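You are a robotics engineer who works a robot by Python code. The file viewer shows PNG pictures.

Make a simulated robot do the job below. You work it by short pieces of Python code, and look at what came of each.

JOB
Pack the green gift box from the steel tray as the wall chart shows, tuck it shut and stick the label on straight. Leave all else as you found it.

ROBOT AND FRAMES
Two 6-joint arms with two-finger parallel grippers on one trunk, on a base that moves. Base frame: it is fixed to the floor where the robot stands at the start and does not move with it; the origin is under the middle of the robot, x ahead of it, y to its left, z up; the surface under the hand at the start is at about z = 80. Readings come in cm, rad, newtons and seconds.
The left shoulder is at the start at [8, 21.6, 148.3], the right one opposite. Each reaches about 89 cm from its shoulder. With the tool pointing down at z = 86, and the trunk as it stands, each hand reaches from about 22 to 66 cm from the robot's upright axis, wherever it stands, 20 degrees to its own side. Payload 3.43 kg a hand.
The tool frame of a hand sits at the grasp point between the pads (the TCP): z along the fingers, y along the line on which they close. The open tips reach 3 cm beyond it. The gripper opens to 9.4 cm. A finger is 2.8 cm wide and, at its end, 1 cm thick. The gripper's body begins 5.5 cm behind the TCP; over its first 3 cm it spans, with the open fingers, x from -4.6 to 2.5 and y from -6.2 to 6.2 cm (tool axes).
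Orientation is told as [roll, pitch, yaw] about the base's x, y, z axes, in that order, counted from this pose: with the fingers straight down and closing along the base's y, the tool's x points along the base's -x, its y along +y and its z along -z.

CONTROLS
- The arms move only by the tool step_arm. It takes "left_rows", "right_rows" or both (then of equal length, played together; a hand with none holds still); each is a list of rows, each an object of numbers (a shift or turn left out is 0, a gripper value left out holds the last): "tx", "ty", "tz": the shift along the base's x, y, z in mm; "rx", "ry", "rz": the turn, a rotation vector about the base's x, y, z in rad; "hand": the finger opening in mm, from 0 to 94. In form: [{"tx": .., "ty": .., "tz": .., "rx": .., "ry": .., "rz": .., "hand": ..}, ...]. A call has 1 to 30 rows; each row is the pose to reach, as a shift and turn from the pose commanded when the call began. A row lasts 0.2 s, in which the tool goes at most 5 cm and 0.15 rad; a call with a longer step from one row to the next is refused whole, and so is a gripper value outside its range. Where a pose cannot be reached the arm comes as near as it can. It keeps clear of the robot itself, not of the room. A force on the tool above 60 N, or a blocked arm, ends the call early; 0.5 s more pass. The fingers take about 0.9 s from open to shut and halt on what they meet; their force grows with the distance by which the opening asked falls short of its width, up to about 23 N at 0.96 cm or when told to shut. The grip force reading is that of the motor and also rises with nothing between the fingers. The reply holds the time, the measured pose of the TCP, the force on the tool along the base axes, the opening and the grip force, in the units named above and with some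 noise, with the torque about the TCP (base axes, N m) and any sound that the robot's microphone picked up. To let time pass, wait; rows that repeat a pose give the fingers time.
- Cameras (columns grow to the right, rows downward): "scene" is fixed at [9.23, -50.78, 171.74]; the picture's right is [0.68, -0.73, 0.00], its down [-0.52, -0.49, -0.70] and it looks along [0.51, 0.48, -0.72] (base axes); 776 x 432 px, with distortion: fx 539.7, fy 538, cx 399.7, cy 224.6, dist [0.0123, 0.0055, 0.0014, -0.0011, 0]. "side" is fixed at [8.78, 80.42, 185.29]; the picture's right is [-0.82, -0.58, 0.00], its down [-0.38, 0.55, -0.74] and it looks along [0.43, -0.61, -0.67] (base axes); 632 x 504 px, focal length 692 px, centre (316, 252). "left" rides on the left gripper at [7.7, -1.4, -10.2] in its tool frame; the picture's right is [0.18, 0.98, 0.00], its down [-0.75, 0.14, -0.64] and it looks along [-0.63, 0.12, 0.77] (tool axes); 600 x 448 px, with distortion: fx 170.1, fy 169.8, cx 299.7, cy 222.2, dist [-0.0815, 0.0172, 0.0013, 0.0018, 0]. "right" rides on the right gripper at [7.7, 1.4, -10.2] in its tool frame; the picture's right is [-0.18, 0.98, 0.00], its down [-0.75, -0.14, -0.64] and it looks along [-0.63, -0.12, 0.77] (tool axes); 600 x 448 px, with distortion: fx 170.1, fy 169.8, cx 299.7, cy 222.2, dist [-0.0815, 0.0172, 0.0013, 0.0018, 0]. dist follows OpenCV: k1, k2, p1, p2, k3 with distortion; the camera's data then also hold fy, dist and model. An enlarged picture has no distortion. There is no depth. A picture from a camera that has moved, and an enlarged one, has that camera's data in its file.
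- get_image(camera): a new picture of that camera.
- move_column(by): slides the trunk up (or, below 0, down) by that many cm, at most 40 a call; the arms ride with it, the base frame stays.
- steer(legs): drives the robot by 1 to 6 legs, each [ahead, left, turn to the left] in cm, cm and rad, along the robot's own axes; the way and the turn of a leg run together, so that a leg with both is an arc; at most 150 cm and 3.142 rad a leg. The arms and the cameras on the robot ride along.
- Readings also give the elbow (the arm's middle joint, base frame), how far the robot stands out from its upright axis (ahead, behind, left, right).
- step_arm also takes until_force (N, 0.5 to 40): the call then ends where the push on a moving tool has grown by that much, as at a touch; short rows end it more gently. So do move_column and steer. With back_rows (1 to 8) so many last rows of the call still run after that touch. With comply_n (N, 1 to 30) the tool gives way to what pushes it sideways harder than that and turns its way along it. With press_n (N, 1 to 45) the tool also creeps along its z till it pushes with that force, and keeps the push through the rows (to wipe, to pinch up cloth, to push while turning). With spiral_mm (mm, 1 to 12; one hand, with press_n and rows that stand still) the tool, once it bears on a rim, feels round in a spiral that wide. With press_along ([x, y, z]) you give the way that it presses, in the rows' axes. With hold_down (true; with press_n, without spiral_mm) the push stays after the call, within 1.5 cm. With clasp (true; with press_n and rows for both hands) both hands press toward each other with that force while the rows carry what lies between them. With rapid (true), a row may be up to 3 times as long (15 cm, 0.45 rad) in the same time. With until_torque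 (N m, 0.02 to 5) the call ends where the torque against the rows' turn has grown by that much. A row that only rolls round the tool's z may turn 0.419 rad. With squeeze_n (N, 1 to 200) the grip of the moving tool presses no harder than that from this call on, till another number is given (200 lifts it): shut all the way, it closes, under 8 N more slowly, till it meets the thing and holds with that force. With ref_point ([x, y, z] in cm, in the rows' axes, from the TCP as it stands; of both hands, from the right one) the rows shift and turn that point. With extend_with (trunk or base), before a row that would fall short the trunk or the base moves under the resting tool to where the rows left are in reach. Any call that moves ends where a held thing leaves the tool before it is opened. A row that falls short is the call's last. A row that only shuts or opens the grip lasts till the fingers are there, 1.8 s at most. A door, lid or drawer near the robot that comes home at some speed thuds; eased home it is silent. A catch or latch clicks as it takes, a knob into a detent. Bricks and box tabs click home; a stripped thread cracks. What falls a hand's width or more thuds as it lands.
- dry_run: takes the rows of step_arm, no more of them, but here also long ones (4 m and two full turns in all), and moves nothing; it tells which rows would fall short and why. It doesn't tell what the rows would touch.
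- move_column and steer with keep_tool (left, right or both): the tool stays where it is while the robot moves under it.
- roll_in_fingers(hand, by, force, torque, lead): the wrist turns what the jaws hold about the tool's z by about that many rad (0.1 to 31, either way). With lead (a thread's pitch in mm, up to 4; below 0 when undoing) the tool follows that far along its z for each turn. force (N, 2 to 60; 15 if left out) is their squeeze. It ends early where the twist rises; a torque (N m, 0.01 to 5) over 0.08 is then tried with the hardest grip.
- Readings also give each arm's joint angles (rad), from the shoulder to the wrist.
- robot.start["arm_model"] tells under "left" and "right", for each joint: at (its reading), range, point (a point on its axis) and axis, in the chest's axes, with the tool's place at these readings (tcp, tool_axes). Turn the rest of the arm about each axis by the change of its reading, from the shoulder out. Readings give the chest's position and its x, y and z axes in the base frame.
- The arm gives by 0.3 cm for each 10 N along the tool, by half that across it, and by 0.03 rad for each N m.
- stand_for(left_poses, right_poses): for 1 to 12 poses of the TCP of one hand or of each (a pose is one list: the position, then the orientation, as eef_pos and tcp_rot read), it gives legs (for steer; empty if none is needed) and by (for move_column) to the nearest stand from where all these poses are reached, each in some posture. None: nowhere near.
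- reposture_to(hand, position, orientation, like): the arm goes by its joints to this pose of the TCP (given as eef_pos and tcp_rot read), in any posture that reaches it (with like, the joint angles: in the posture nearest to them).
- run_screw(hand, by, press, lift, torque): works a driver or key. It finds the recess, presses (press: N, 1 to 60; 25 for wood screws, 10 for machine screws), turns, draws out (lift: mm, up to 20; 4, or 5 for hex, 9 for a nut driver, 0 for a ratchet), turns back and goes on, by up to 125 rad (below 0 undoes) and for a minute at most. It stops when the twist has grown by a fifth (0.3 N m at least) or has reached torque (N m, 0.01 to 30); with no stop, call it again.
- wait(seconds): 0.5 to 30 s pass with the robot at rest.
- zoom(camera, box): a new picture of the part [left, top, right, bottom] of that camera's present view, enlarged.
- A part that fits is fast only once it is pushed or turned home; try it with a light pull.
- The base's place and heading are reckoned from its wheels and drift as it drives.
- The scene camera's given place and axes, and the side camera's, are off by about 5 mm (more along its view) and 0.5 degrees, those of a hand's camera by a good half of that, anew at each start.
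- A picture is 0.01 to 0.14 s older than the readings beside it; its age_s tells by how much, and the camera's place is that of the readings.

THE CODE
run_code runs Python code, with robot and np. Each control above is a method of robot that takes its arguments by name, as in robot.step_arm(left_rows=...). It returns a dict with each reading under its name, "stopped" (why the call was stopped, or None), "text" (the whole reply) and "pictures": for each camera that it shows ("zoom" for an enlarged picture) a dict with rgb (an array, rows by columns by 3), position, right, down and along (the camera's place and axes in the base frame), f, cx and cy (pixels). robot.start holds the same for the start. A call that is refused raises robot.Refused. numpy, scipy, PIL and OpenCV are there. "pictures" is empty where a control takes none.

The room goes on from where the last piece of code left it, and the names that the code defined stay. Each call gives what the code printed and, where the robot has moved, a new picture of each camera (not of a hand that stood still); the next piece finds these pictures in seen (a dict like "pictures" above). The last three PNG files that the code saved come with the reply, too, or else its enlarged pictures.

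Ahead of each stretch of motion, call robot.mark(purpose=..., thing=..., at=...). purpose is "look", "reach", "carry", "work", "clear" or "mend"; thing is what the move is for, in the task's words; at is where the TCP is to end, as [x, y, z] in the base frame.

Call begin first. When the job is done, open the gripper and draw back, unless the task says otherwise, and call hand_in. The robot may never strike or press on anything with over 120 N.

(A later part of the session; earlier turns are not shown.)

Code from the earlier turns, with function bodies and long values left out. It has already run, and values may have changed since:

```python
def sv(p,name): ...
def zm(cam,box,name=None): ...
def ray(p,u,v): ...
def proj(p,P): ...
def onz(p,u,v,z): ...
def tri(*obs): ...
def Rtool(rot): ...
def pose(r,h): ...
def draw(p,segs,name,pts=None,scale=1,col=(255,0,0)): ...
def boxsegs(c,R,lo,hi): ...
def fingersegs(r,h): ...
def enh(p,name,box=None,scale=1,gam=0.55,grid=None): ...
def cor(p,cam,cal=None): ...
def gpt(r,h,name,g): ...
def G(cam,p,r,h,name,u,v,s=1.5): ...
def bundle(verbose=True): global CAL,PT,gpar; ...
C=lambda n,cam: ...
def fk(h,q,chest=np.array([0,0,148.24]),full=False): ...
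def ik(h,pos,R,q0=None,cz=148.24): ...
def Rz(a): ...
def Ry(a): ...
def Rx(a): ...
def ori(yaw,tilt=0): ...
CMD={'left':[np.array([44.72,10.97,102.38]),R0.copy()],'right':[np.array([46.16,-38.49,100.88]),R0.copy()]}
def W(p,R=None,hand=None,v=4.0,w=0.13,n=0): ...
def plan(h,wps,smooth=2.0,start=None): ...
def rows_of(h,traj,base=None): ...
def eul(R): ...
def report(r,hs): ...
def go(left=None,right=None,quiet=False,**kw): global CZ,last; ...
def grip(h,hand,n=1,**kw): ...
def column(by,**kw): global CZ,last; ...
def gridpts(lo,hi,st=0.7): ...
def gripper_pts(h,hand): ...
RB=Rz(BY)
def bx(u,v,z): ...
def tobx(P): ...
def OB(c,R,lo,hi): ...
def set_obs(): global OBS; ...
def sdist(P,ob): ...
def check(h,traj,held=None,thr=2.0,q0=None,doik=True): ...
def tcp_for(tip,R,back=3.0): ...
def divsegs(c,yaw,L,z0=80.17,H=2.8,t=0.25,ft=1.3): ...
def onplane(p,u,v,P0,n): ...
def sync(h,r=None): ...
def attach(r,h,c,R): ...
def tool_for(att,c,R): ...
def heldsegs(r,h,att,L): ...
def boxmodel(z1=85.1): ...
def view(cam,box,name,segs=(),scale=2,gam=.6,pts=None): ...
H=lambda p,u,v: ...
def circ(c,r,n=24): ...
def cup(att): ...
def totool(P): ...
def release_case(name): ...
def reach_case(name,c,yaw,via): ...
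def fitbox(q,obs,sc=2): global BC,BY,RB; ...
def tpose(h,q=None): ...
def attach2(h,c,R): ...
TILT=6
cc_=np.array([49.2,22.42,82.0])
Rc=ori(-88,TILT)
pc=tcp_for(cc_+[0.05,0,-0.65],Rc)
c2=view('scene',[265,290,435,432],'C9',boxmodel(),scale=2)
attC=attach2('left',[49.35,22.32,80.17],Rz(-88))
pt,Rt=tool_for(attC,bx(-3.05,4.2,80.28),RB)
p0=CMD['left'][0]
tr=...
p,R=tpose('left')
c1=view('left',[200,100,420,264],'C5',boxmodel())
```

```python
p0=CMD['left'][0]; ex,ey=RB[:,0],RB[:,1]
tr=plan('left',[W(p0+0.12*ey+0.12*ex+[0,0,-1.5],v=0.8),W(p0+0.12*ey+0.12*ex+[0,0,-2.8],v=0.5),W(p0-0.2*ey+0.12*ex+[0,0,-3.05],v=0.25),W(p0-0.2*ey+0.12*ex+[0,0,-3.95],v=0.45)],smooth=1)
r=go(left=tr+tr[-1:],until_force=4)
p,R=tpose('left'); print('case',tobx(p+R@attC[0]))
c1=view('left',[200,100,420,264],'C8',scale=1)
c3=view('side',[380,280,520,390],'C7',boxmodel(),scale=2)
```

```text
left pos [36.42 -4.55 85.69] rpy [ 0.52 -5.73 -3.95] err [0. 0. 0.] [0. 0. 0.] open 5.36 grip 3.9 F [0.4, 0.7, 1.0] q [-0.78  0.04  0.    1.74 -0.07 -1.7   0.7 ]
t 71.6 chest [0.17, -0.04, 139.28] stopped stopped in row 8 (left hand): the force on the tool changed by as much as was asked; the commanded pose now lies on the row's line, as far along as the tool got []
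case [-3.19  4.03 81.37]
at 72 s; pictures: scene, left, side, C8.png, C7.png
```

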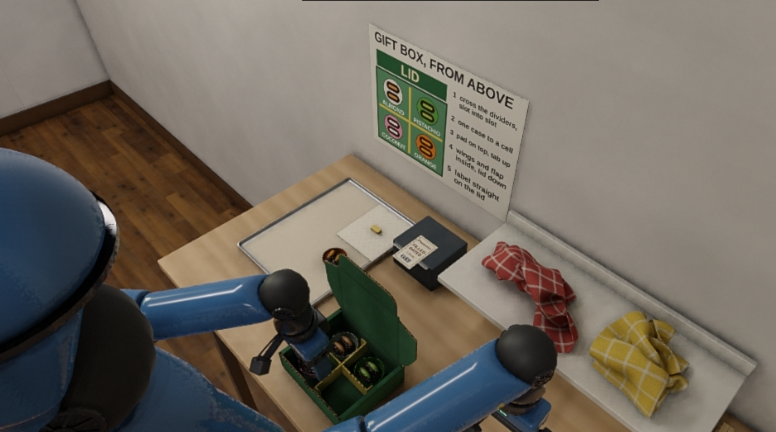

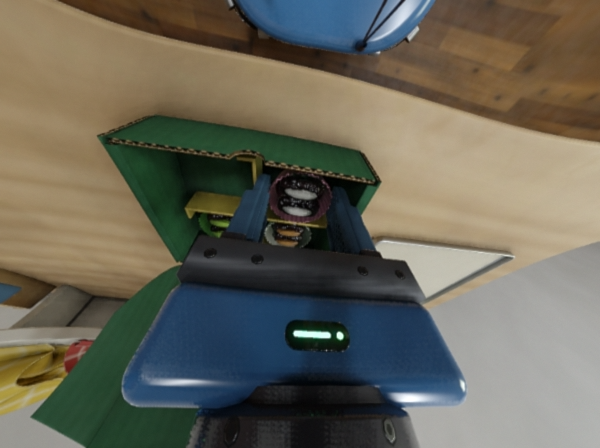

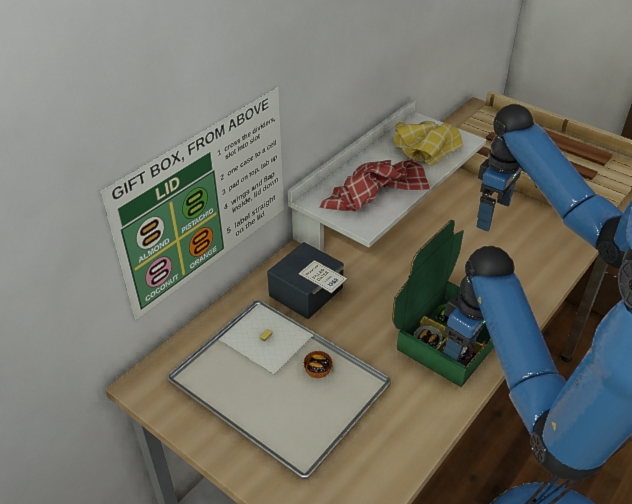

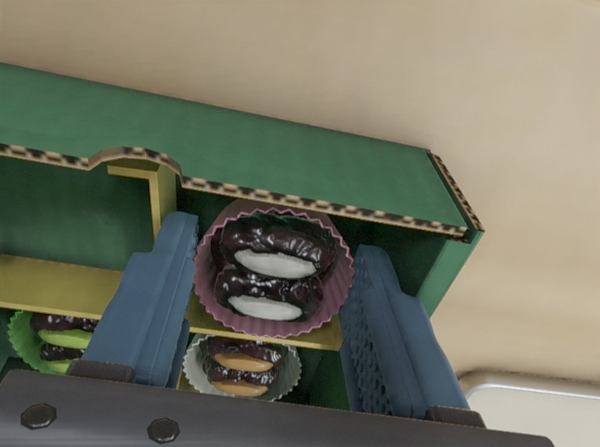

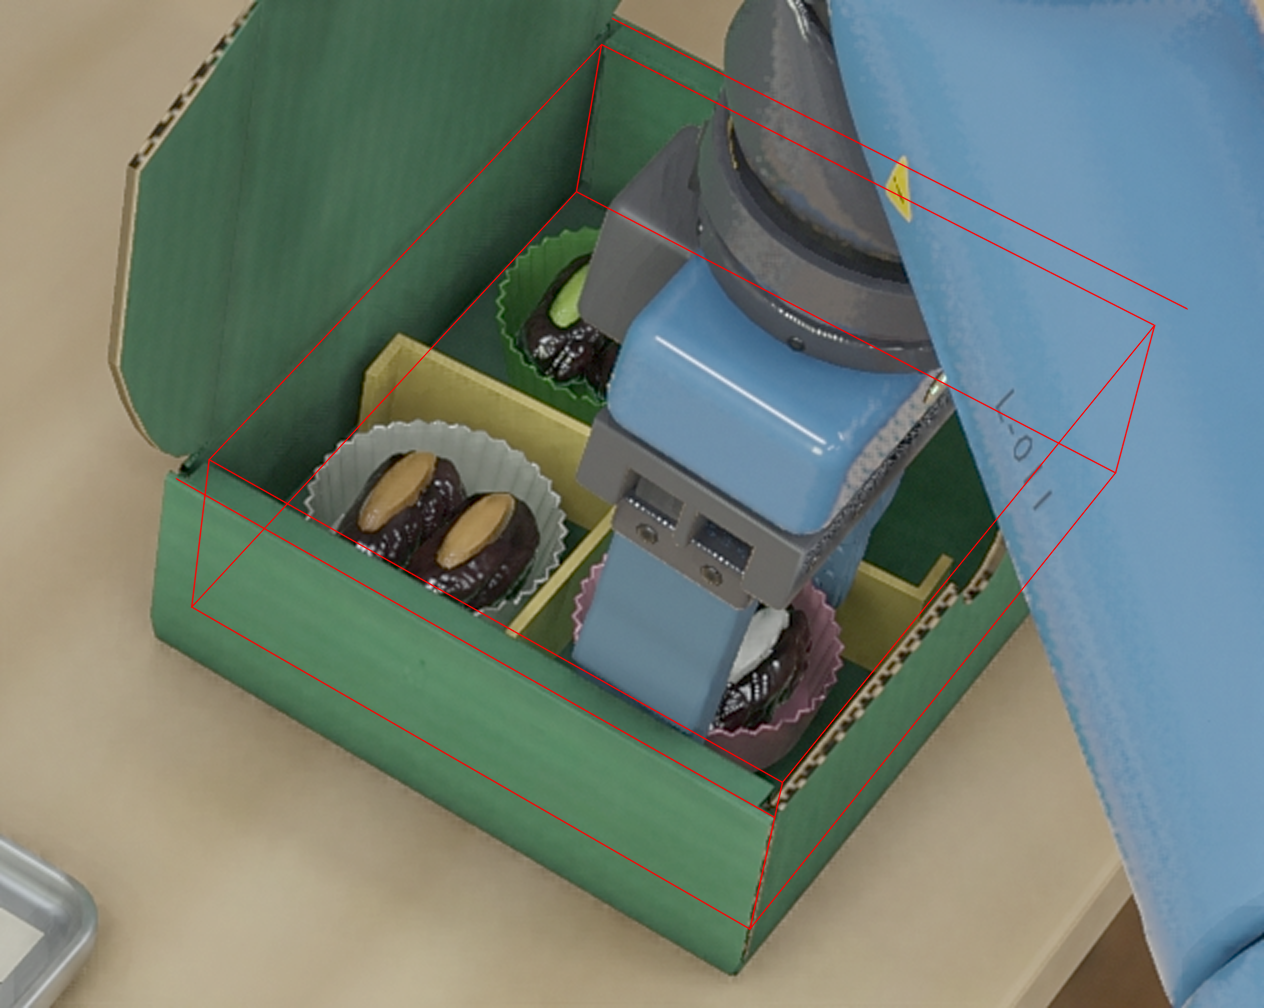

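```python
CMD['left']=list(tpose('left')); p0=CMD['left'][0]
tr=plan('left',[W(p0-0.3*ey+[0,0,0.08],v=0.2),W(p0-0.3*ey+[0,0,-1.05],v=0.35)],smooth=1)
r=go(left=tr+tr[-1:],until_force=4)
p,R=tpose('left'); print('case',tobx(p+R@attC[0]))
c1=view('left',[200,100,420,264],'C8',scale=1)
c3=view('side',[380,280,520,390],'C7',boxmodel(),scale=1)
```

```text
left pos [36.32 -4.82 84.69] rpy [ 0.29 -5.9  -3.95] err [0.11 0.01 0.11] [-0.18 -0.12  0.07] open 5.36 grip 4.4 F [-0.4, 0.1, 0.2] q [-0.79  0.04  0.    1.7  -0.07 -1.67  0.71]
t 73.2 chest [0.15, -0.03, 139.28] stopped None []
case [-2.99  3.85 80.38]
at 73 s; pictures: scene, left, side, C8.png, C7.png
```

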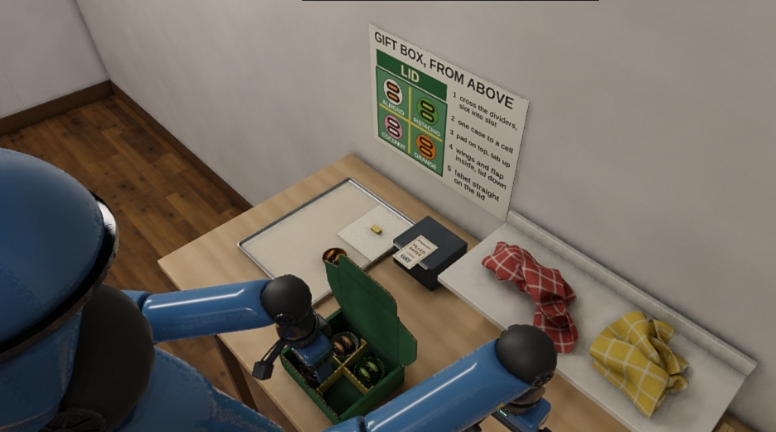

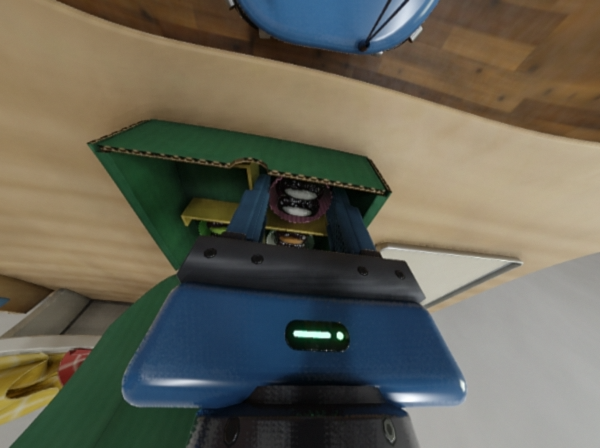

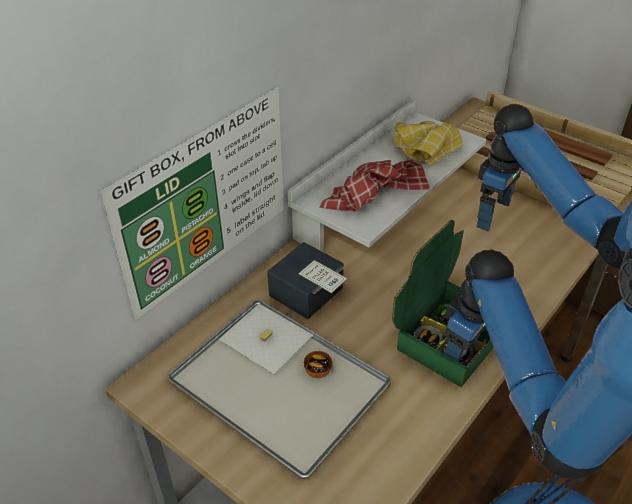

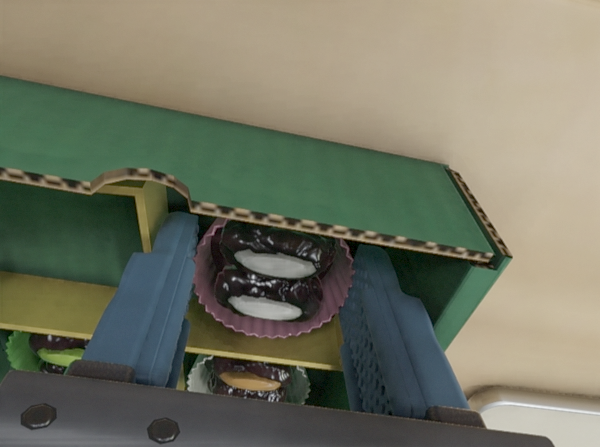

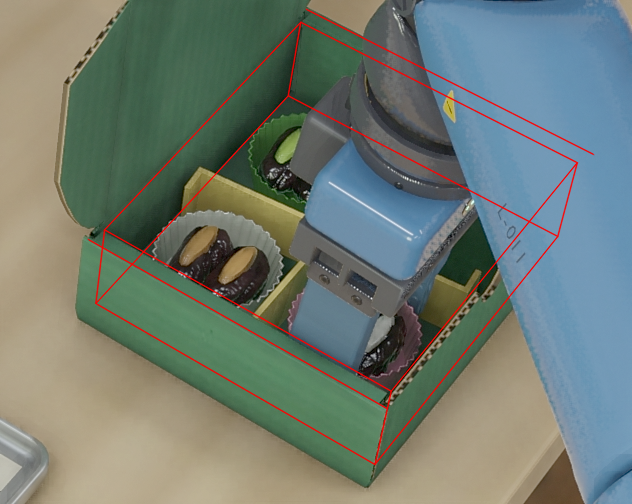

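```python
robot.mark(purpose='clear',thing='coconut case',at=list(map(float,CMD['left'][0]+[0,0,6])))
r=go(left=[(CMD['left'][0]-0.05*ey,CMD['left'][1],57.0)])
co=np.array([57.35,12.55,82.0]); Rc=ori(-70,TILT); pc=tcp_for(co+[-0.1,-0.05,-0.68],Rc)
robot.mark(purpose='reach',thing='orange case',at=list(map(float,pc)))
p0=CMD['left'][0]
tr=plan('left',[W(p0+[0,0,2.0],v=1.2),W(p0+[0,0,5.8],v=2.5),W([40.5,10.5,90.4],ori(-25,TILT),62),W([50,14,89.8],ori(-55,TILT)),W(pc+[0,0,4.0],Rc,70),W(pc,Rc,68,v=1.6)])
check('left',tr)
r=go(left=tr)
c1=view('left',[220,120,400,254],'C3',circ(co,2.77),scale=1)
c2=view('scene',[265,290,435,432],'C9',boxmodel(),scale=2)
```

```text
left pos [36.35 -4.82 84.73] rpy [ 0.29 -5.9  -3.95] err [0.14 0.06 0.15] [-0.18 -0.12  0.07] open 5.67 grip 0.0 F [-0.3, -0.2, 0.7] q [-0.79  0.04  0.    1.7  -0.07 -1.67  0.71]
t 74.0 chest [0.14, -0.03, 139.28] stopped None []
18 rows; close: {('fing', 'wallL'): (np.float64(0.14), 0), ('fing', 'wallF'): (np.float64(1.63), 0), ('fing', 'table'): (np.float64(1.02), 17)} ik 0.0 maxdq 0.2 [-0.14  0.38  0.    1.23  0.09 -1.56 -1.08]
left pos [57.26 12.97 84.24] rpy [  0.    -6.02 -69.9 ] err [ 0.12  0.18 -0.06] [-0.02 -0.01  0.1 ] open 6.92 grip 0.1 F [0.1, -0.3, 0.0] q [-0.13  0.39  0.    1.22  0.09 -1.56 -1.08]
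t 78.0 chest [0.16, -0.03, 139.28] stopped None []
at 78 s; pictures: scene, left, side, C3.png, C9.png
```

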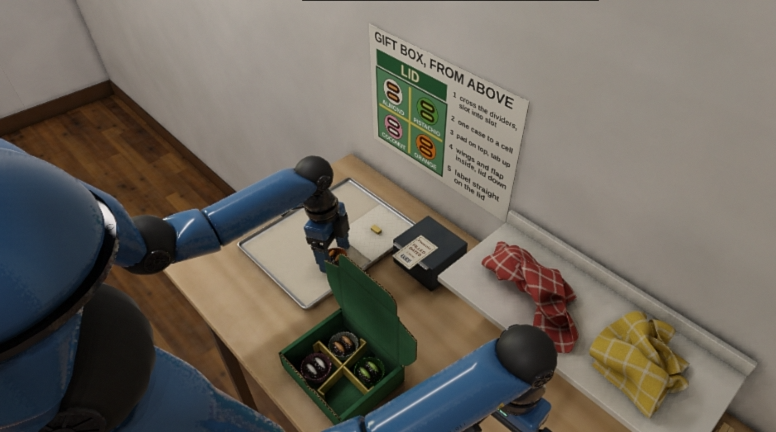

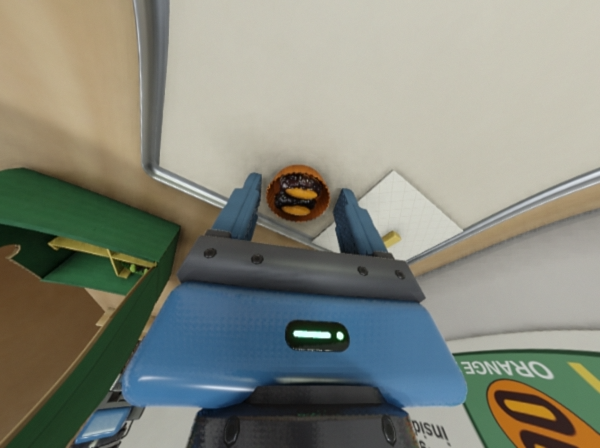

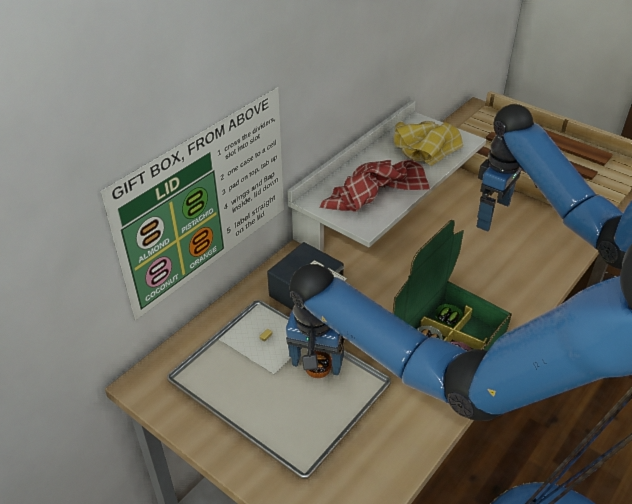

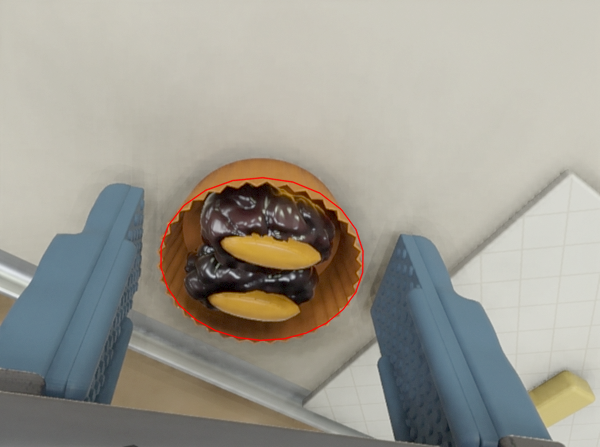

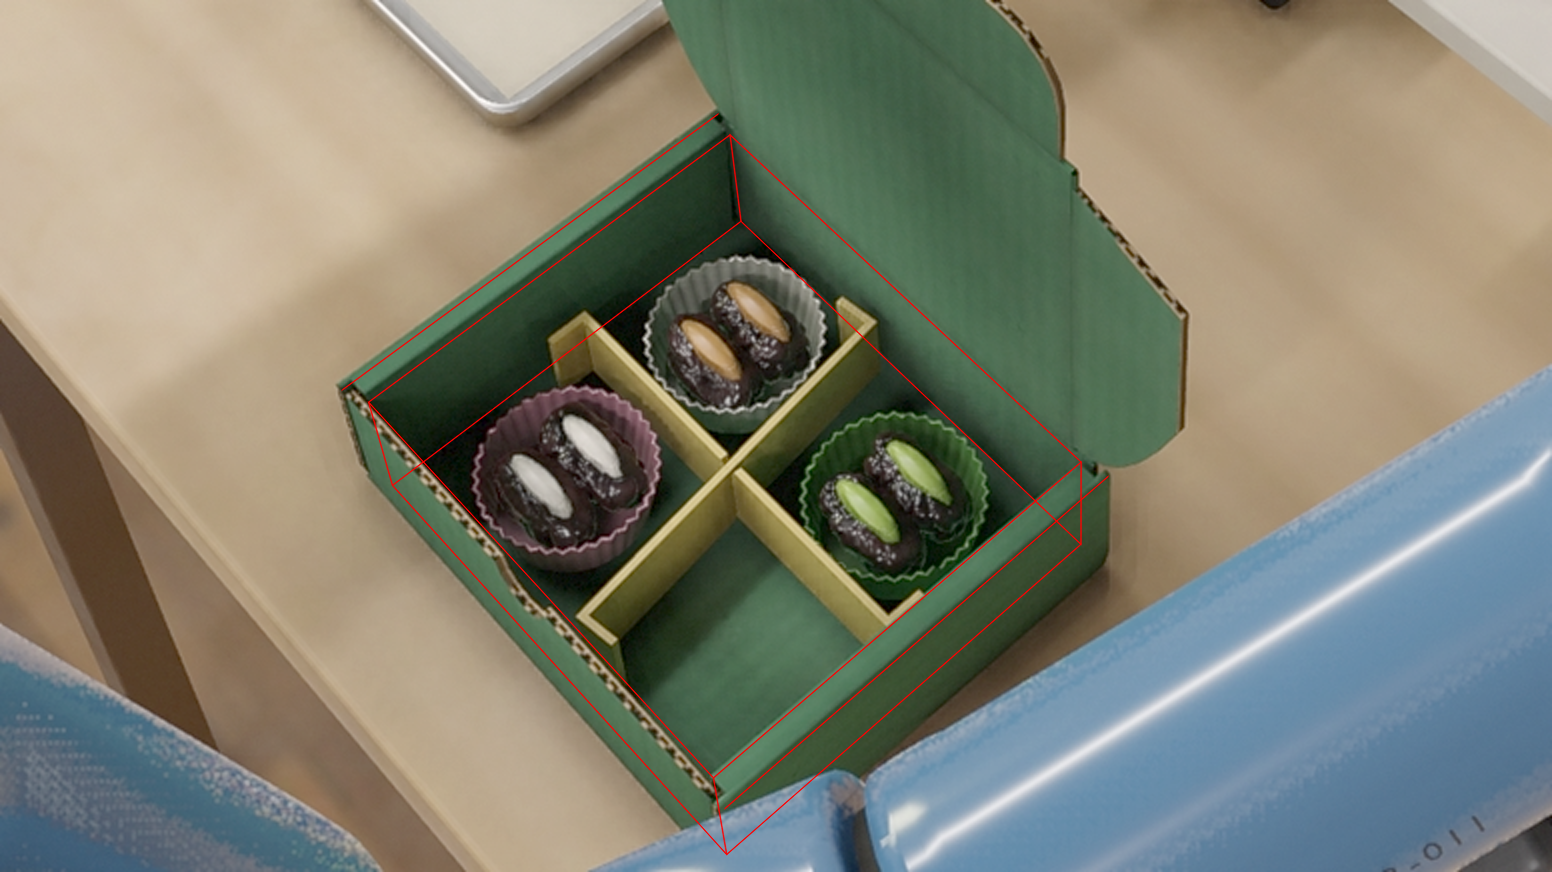

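```python
fitbox(c2,dict(FLo=(336,386),FRo=(719,803),BRo=(1110,474),BLo=(712,115)))
for uv in [(730,465),(584,312),(878,322),(577,617),(888,622),(619,641)]: print(uv,tobx(onz(*H(c2,*uv),83.05)))
r=grip('left',0,squeeze_n=4)
p,R=tpose('left'); ct=np.array([57.35,12.48,80.17]); ct-=R[:,1]*((ct-p)@R[:,1])
attC=attach2('left',ct,Rz(-70)); print(attC[0])
pt,Rt=tool_for(attC,bx(-2.95,-4.2,80.28),RB); print(pt,eul(Rt))
p0=CMD['left'][0]
tr=plan('left',[W(p0+[-0.5,0,5.0],v=2.5),W([48,14,90.3],ori(-50,TILT),v=3.5),W([38.5,8,90.4],ori(-20,TILT),v=3.5),W(pt+[0,1.5,6.0],Rt,v=3.5),W(pt+[0,0,5.4],v=1.2),W(pt+[0,0,4.1],v=1.2)])
check('left',tr,cup(attC))
```

```text
box [39.69 -8.71 80.  ] -3.541043845999522 res [0.02 0.2  0.1  0.15]
(730, 465) [ 0.2  -0.04 83.05]
(584, 312) [ 0.32  7.17 83.05]
(878, 322) [ 6.64  0.61 83.05]
(577, 617) [-6.1  -0.76 83.05]
(888, 622) [ 0.25 -7.07 83.05]
(619, 641) [-5.69 -2.18 83.05]
left pos [57.25 12.98 84.28] rpy [ -0.11  -6.02 -69.9 ] err [ 0.11  0.19 -0.02] [-0.05  0.1   0.09] open 5.35 grip 4.4 F [0.0, 0.2, 0.3] q [-0.13  0.39  0.    1.22  0.09 -1.56 -1.08]
t 79.8 chest [0.15, -0.03, 139.28] stopped None []
[-0.03  0.    4.25]
[ 36.01 -12.68  84.51] [-0.17 -5.94 -3.41]
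19 rows; close: {('fing', 'table'): (np.float64(1.66), 0), ('held', 'table'): (np.float64(0.55), 0), ('held', 'wallL'): (np.float64(1.11), 11), ('held', 'wallF'): (np.float64(1.64), 18), ('held', 'wallR'): (np.float64(1.61), 18)} ik 0.0 maxdq 0.19 [-0.92  0.21  0.    1.62 -0.08 -1.75  0.84]
at 80 s; pictures: scene, left, side
```

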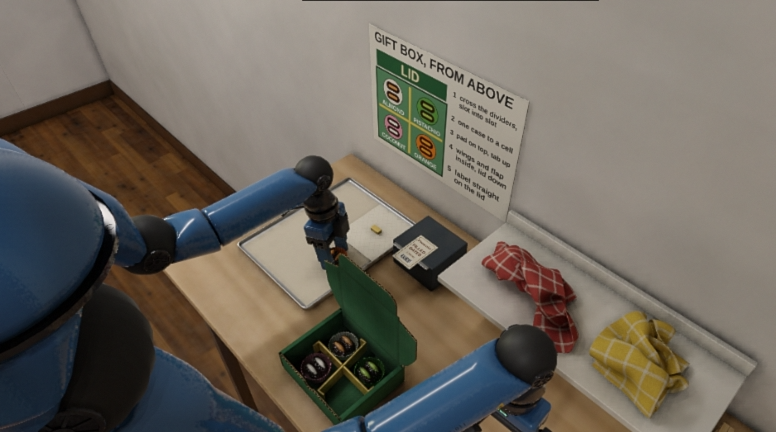

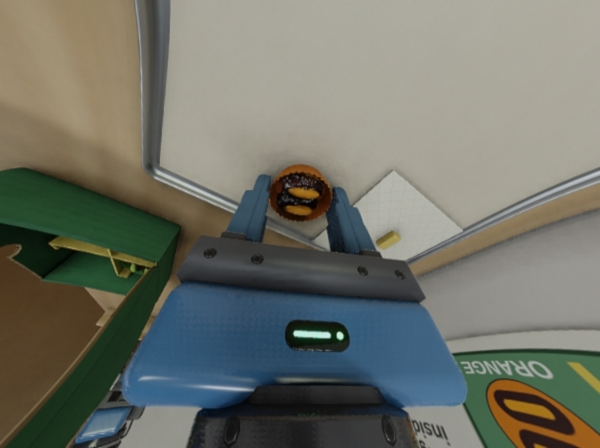

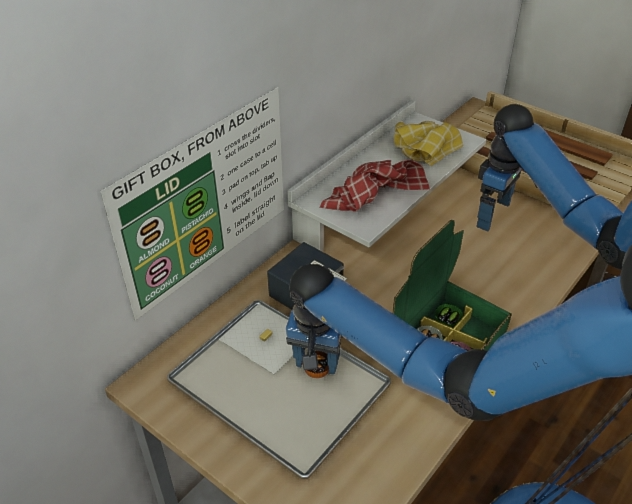

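```python
CMD['left'][0]=CMD['left'][0]+[0.08,0.08,0.03]
pt,Rt=tool_for(attC,bx(-2.95,-4.3,80.28),RB)
p0=CMD['left'][0]
tr=plan('left',[W(p0+[-0.5,0,5.0],v=2.5),W([48,14,90.3],ori(-50,TILT),v=3.5),W([38.5,8,90.5],ori(-20,TILT),v=3.5),W(pt+[0,1.5,6.0],Rt,v=3.5),W(pt+[0,0,5.4],v=1.2),W(pt+[0,0,4.1],v=1.2)])
robot.mark(purpose='carry',thing='orange case',at=list(map(float,pt)))
r=go(left=tr)
p,R=tpose('left'); print('case',tobx(p+R@attC[0]))
c1=view('left',[200,100,420,264],'C5',boxmodel())
for a in(1.4,-1.4): print([tobx(p+R@[a,y,zz]) for y,zz in[(3.62,3),(-3.62,3),(-4.12,0.1)]])
```

```text
left pos [ 36.02 -12.79  88.78] rpy [-0.4  -6.02 -3.21] err [ 0.01 -0.01  0.17] [-0.23 -0.06  0.17] open 5.35 grip 4.6 F [-0.1, 1.0, 0.1] q [-0.92  0.21  0.    1.61 -0.08 -1.75  0.85]
t 84.0 chest [0.14, -0.02, 139.28] stopped None []
case [-2.86 -4.44 84.39]
[array([-4.43, -0.82, 85.46]), array([-4.4 , -8.06, 85.51]), array([-4.7 , -8.54, 88.4 ])]
[array([-1.65, -0.8 , 85.75]), array([-1.62, -8.04, 85.8 ]), array([-1.92, -8.53, 88.69])]
at 84 s; pictures: scene, left, side, C5.png
```

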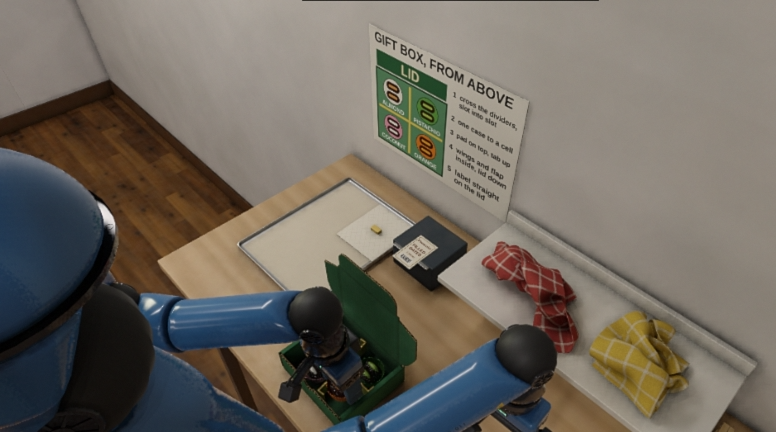

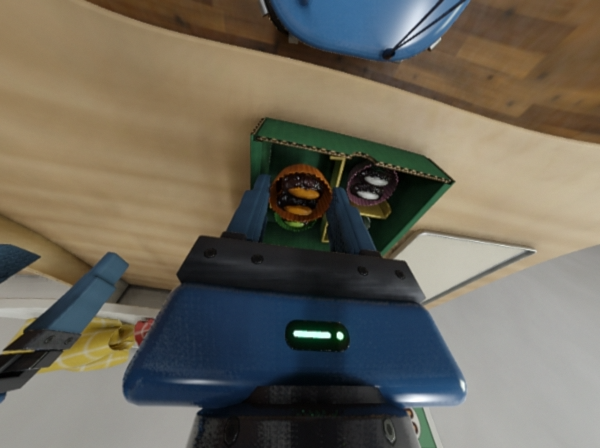

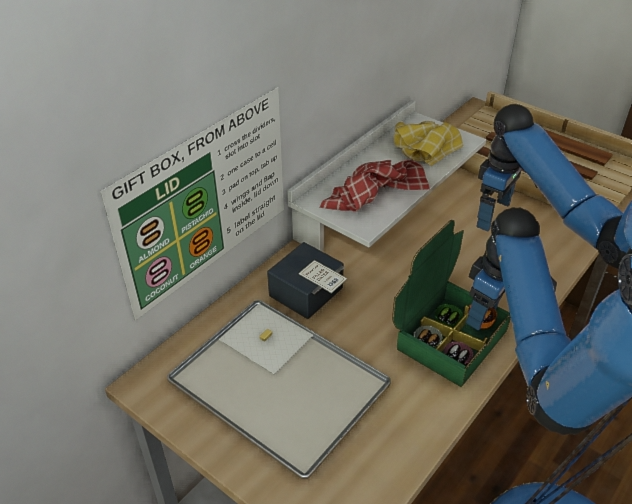

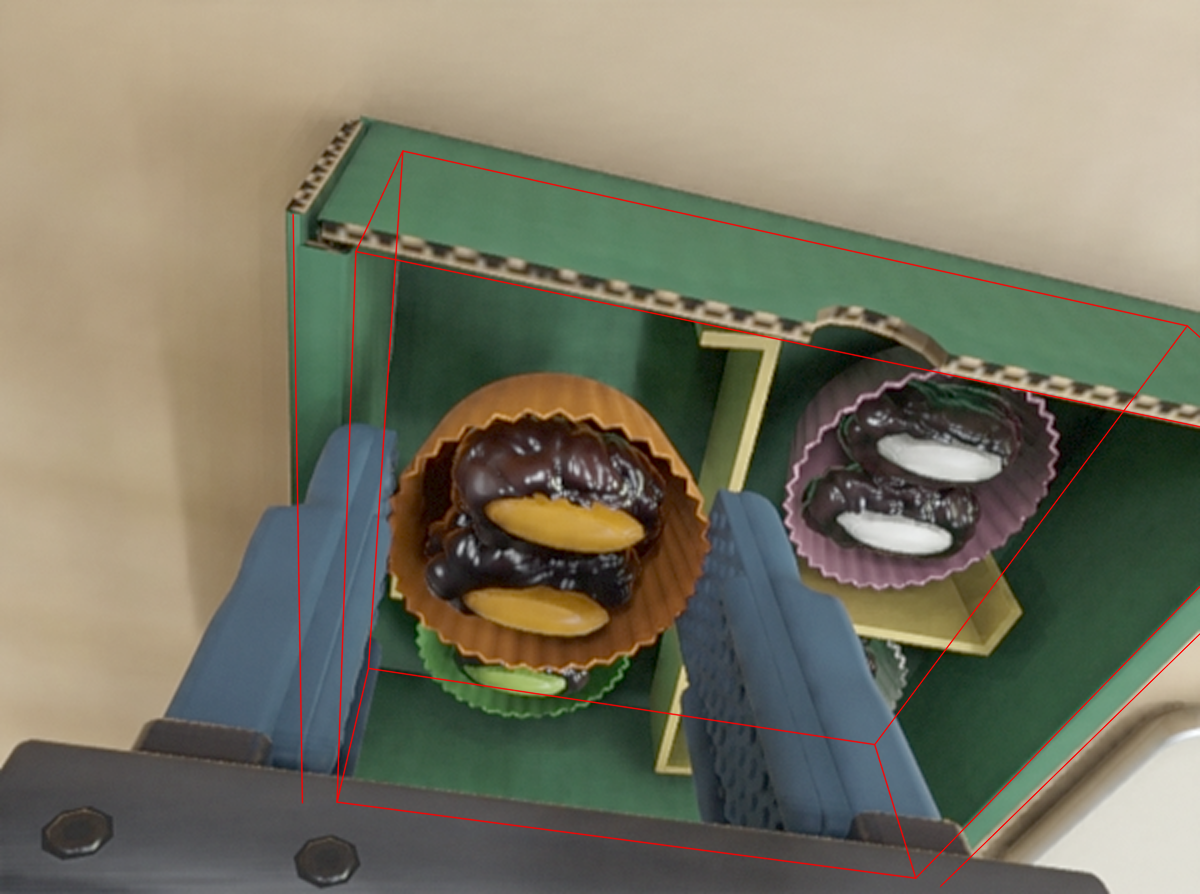

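```python
e1,e2=[tobx(onz(*H(c1,*uv),83.05)) for uv in[(729,488),(764,350)]]; print(e1,e2,'wall',tobx(onz(*H(c1,347,350),85.08)))
vB=np.interp(-4.4,[e2[0],e1[0]],[e2[1],e1[1]]); print(vB)
p0=CMD['left'][0]; ex,ey=RB[:,0],RB[:,1]
s=float(np.clip(vB-0.06-(-0.82),-0.08,0.1)); print(s)
b=p0-0.05*ex
tr=plan('left',[W(b+s*ey+[0,0,-1.5],v=0.7),W(b+s*ey+[0,0,-2.78],v=0.5),W(b+0.62*ey+[0,0,-2.85],v=0.22),W(b+0.62*ey+[0,0,-2.9],n=1),W(b+0.62*ey+[0,0,-4.07],v=0.45)],smooth=1)
r=go(left=tr+tr[-1:],until_force=4)
p,R=tpose('left'); print('case',tobx(p+R@attC[0]))
c1=view('left',[200,100,420,264],'C8',scale=1)
c3=view('side',[380,280,520,390],'C7',boxmodel(),scale=1)
```

```text
[-2.91 -0.71 83.05] [-5.79 -1.09 83.05] wall [-5.34 -8.08 85.08]
-0.909634786207254
-0.08
left pos [ 36.03 -12.83  88.25] rpy [-0.4  -6.02 -3.21] err [0. 0. 0.] [0. 0. 0.] open 5.35 grip 5.0 F [0.2, -0.1, -0.3] q [-0.92  0.21  0.    1.61 -0.08 -1.74  0.85]
t 85.1 chest [0.16, -0.07, 139.28] stopped stopped in row 3 (left hand): the force on the tool changed by as much as was asked; the commanded pose now lies on the row's line, as far along as the tool got []
case [-3.05 -4.44 84.01]
at 85 s; pictures: scene, left, side, C8.png, C7.png
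```

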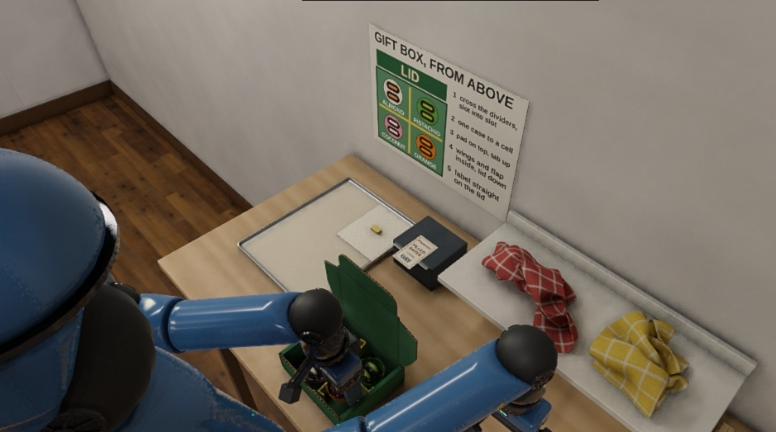

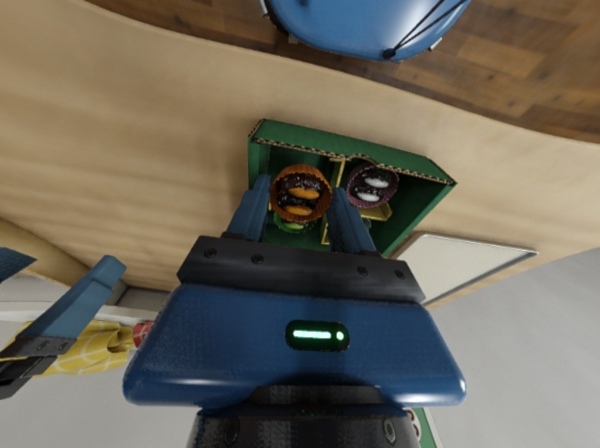

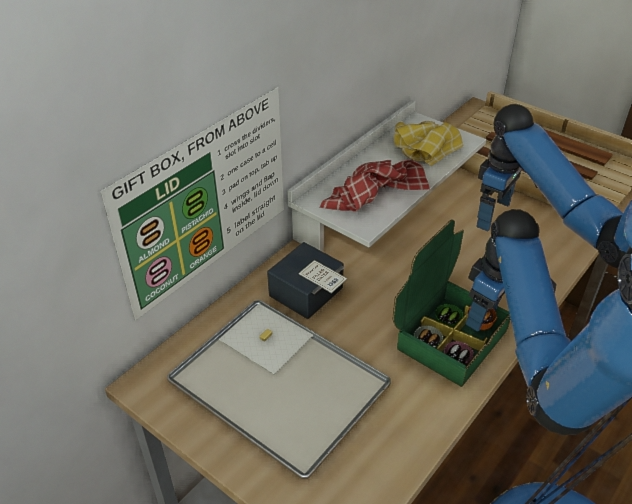

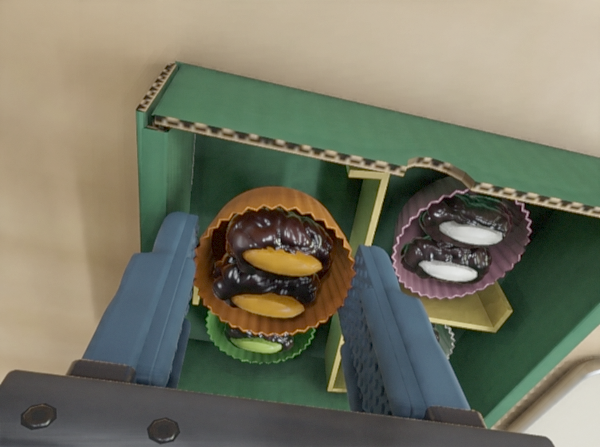

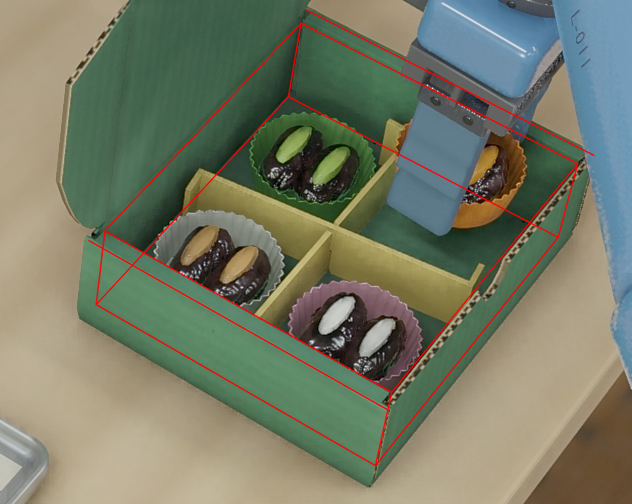

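```python
CMD['left']=list(tpose('left')); p0=CMD['left'][0]; c0=tobx(p0+CMD['left'][1]@attC[0]); print(c0)
def at(u,v,z): return p0+RB@(np.array([u,v,z])-c0)
tr=plan('left',[W(at(-3.1,-3.8,84.1),v=0.5),W(at(-3.2,-3.5,82.3),v=0.7),W(at(-3.2,-2.5,82.25),v=0.4),W(at(-3.2,-2.5,82.25),n=0.7),W(at(-3.0,-3.88,82.25),v=0.5),W(at(-3.0,-3.88,82.2),n=1)],smooth=1)
r=go(left=tr,until_force=4)
p,R=tpose('left'); print('case',tobx(p+R@attC[0]))
c1=view('left',[200,100,420,264],'C5',boxmodel())
for a in(1.4,-1.4): print([tobx(p+R@[a,y,zz]) for y,zz in[(3.68,3),(-3.68,3),(-4.18,0.1)]])
c3=view('side',[380,280,520,390],'C7',boxmodel(),scale=1)
```

```text
[-3.05 -4.44 84.01]
left pos [ 36.23 -12.26  86.51] rpy [-0.4  -6.02 -3.21] err [0.26 0.08 0.09] [-0.01  0.05 -0.03] open 5.35 grip 4.8 F [-0.1, 0.3, -0.6] q [-0.91  0.19  0.    1.57 -0.08 -1.69  0.84]
t 87.8 chest [0.14, -0.04, 139.28] stopped None []
case [-2.9  -3.83 82.35]
[array([-4.48, -0.16, 83.43]), array([-4.44, -7.52, 83.46]), array([-4.75, -8.01, 86.34])]
[array([-1.7 , -0.14, 83.72]), array([-1.65, -7.5 , 83.76]), array([-1.96, -7.99, 86.64])]
at 88 s; pictures: scene, left, side, C5.png, C7.png
```

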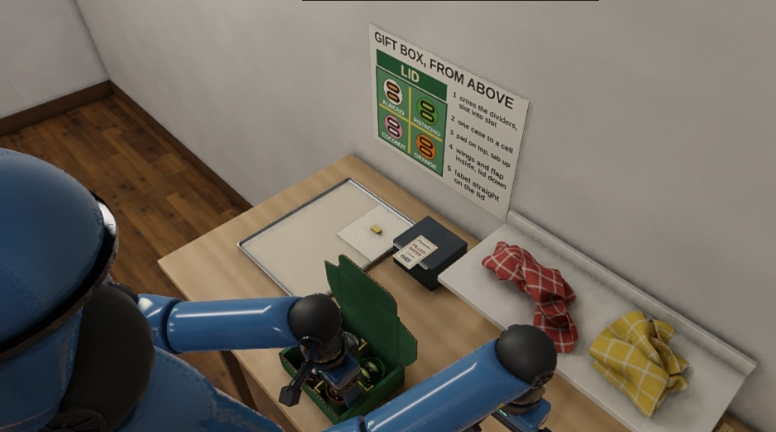

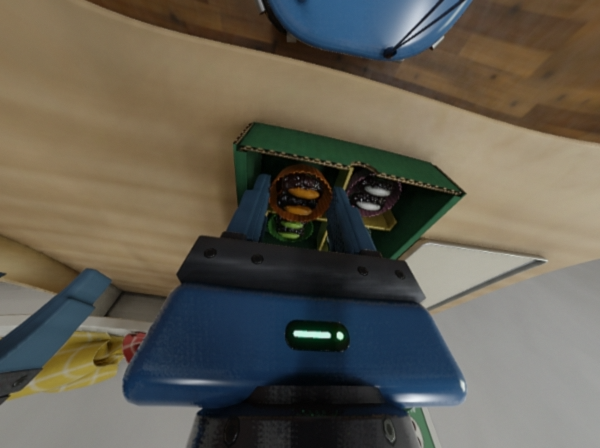

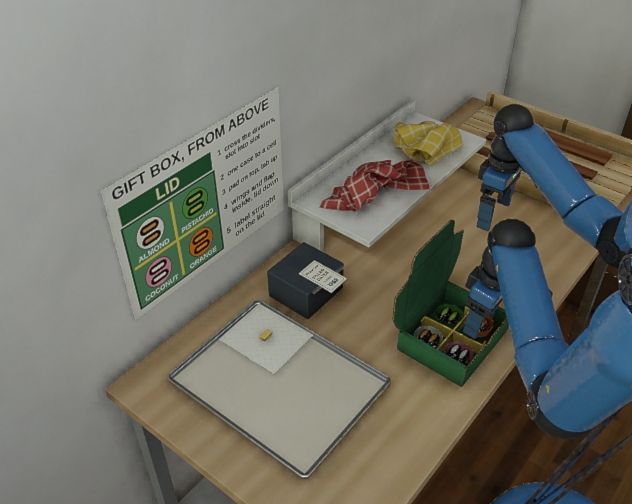

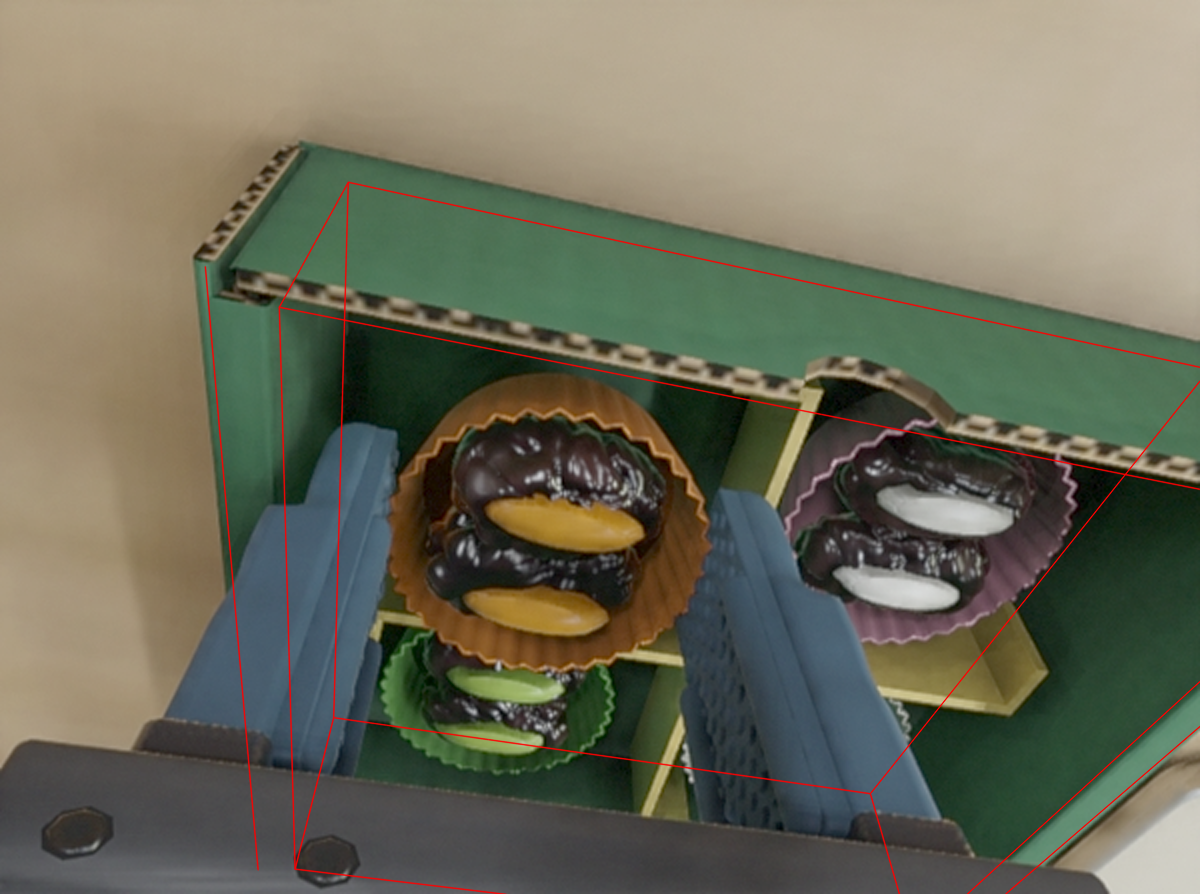

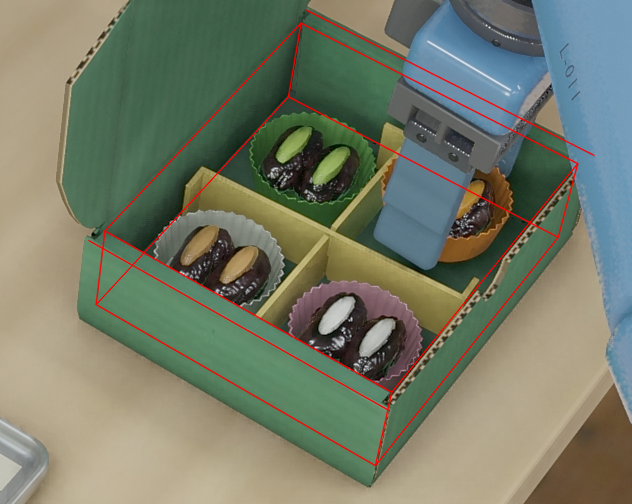

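```python
e1,e2=[tobx(onz(*H(c1,*uv),83.05)) for uv in[(765,497),(803,405)]]; print(e1,e2,'wall',tobx(onz(*H(c1,272,400),85.08)),'A end',tobx(onz(*H(c1,1009,716),83.05)))
vB=np.interp(-4.45,[e2[0],e1[0]],[e2[1],e1[1]]); print(vB)
p0=CMD['left'][0]
s=min(0,vB-0.1-(-0.16)); print(s)
tr=plan('left',[W(p0+s*ey+[0,0,-0.1],v=0.25),W(p0+s*ey+[0,0,-0.75],v=0.4),W(p0+0.08*ey+[0,0,-0.85],v=0.2),W(p0+0.08*ey+[0,0,-0.9],n=1),W(p0+0.08*ey+[0,0,-2.02],v=0.45)],smooth=1)
r=go(left=tr+tr[-1:],until_force=4)
p,R=tpose('left'); print('case',tobx(p+R@attC[0]))
c3=view('side',[380,280,520,390],'C7',boxmodel(),scale=1)
```

```text
[-4.16 -0.14 83.05] [-5.96 -0.2  83.05] wall [-5.52 -8.13 85.08] A end [ 0.21  7.3  83.05]
-0.1479113443933938
-0.08791134439339379
left pos [ 36.13 -12.17  84.42] rpy [-0.4  -6.02 -3.21] err [0.15 0.09 0.02] [-0.01  0.05 -0.03] open 5.35 grip 4.9 F [-0.6, -0.2, -0.8] q [-0.91  0.19  0.    1.51 -0.08 -1.63  0.85]
t 89.9 chest [0.15, -0.03, 139.28] stopped None []
case [-2.89 -3.71 80.2 ]
at 90 s; pictures: scene, left, side, C7.png
```

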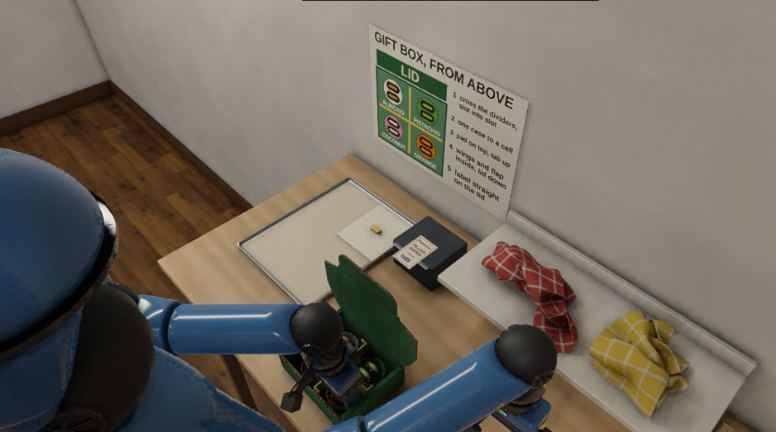

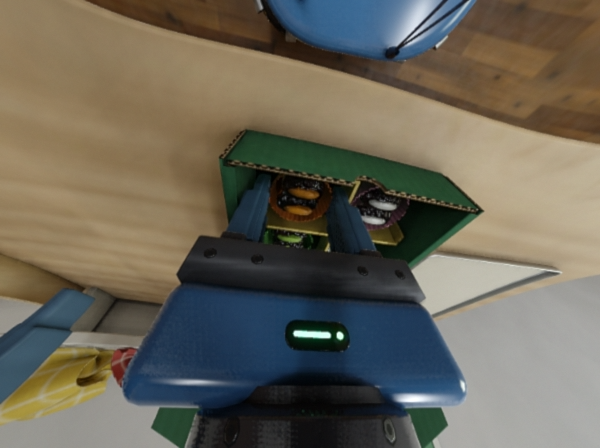

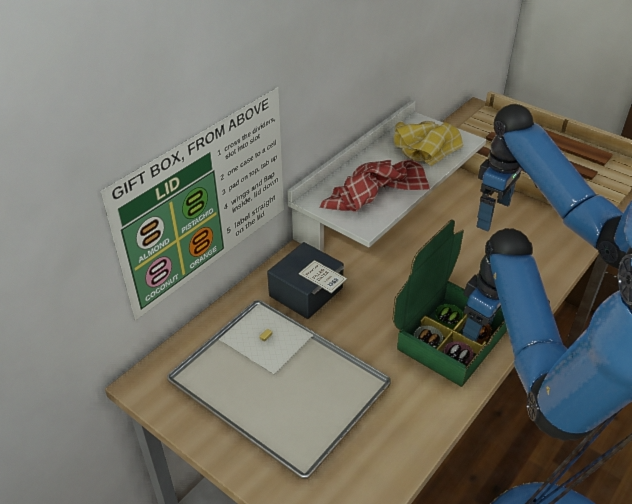

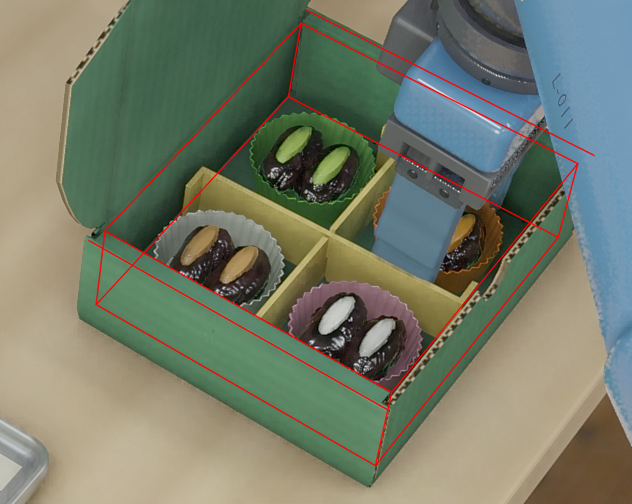

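```python
p0=CMD['left'][0]
robot.mark(purpose='clear',thing='orange case',at=list(map(float,p0+[0,0,6])))
r=go(left=[(p0-0.28*ey,CMD['left'][1],56.8)])
p0=CMD['left'][0]
r=go(left=plan('left',[W(p0+[0,0,2.0],v=1.2),W(p0+[0,0,5.2],v=2.5)]))
c1=view('left',[220,90,480,284],'C5',boxmodel())
c3=view('side',[380,280,520,390],'C7',boxmodel(),scale=2)
```

```text
left pos [ 36.07 -12.39  84.47] rpy [-0.4  -6.02 -3.21] err [0.11 0.15 0.07] [-0.01  0.05 -0.03] open 5.68 grip 0.0 F [-1.0, 0.7, 0.3] q [-0.92  0.19  0.    1.51 -0.08 -1.63  0.85]
t 90.7 chest [0.15, -0.02, 139.28] stopped None []
left pos [ 36.18 -12.31  89.84] rpy [-0.4  -6.02 -3.21] err [0.22 0.23 0.24] [-0.01  0.05 -0.03] open 5.69 grip 0.0 F [-1.3, -0.5, 0.5] q [-0.92  0.2   0.    1.66 -0.08 -1.79  0.84]
t 92.1 chest [0.14, -0.03, 139.28] stopped None []
at 92 s; pictures: scene, left, side, C5.png, C7.png
```

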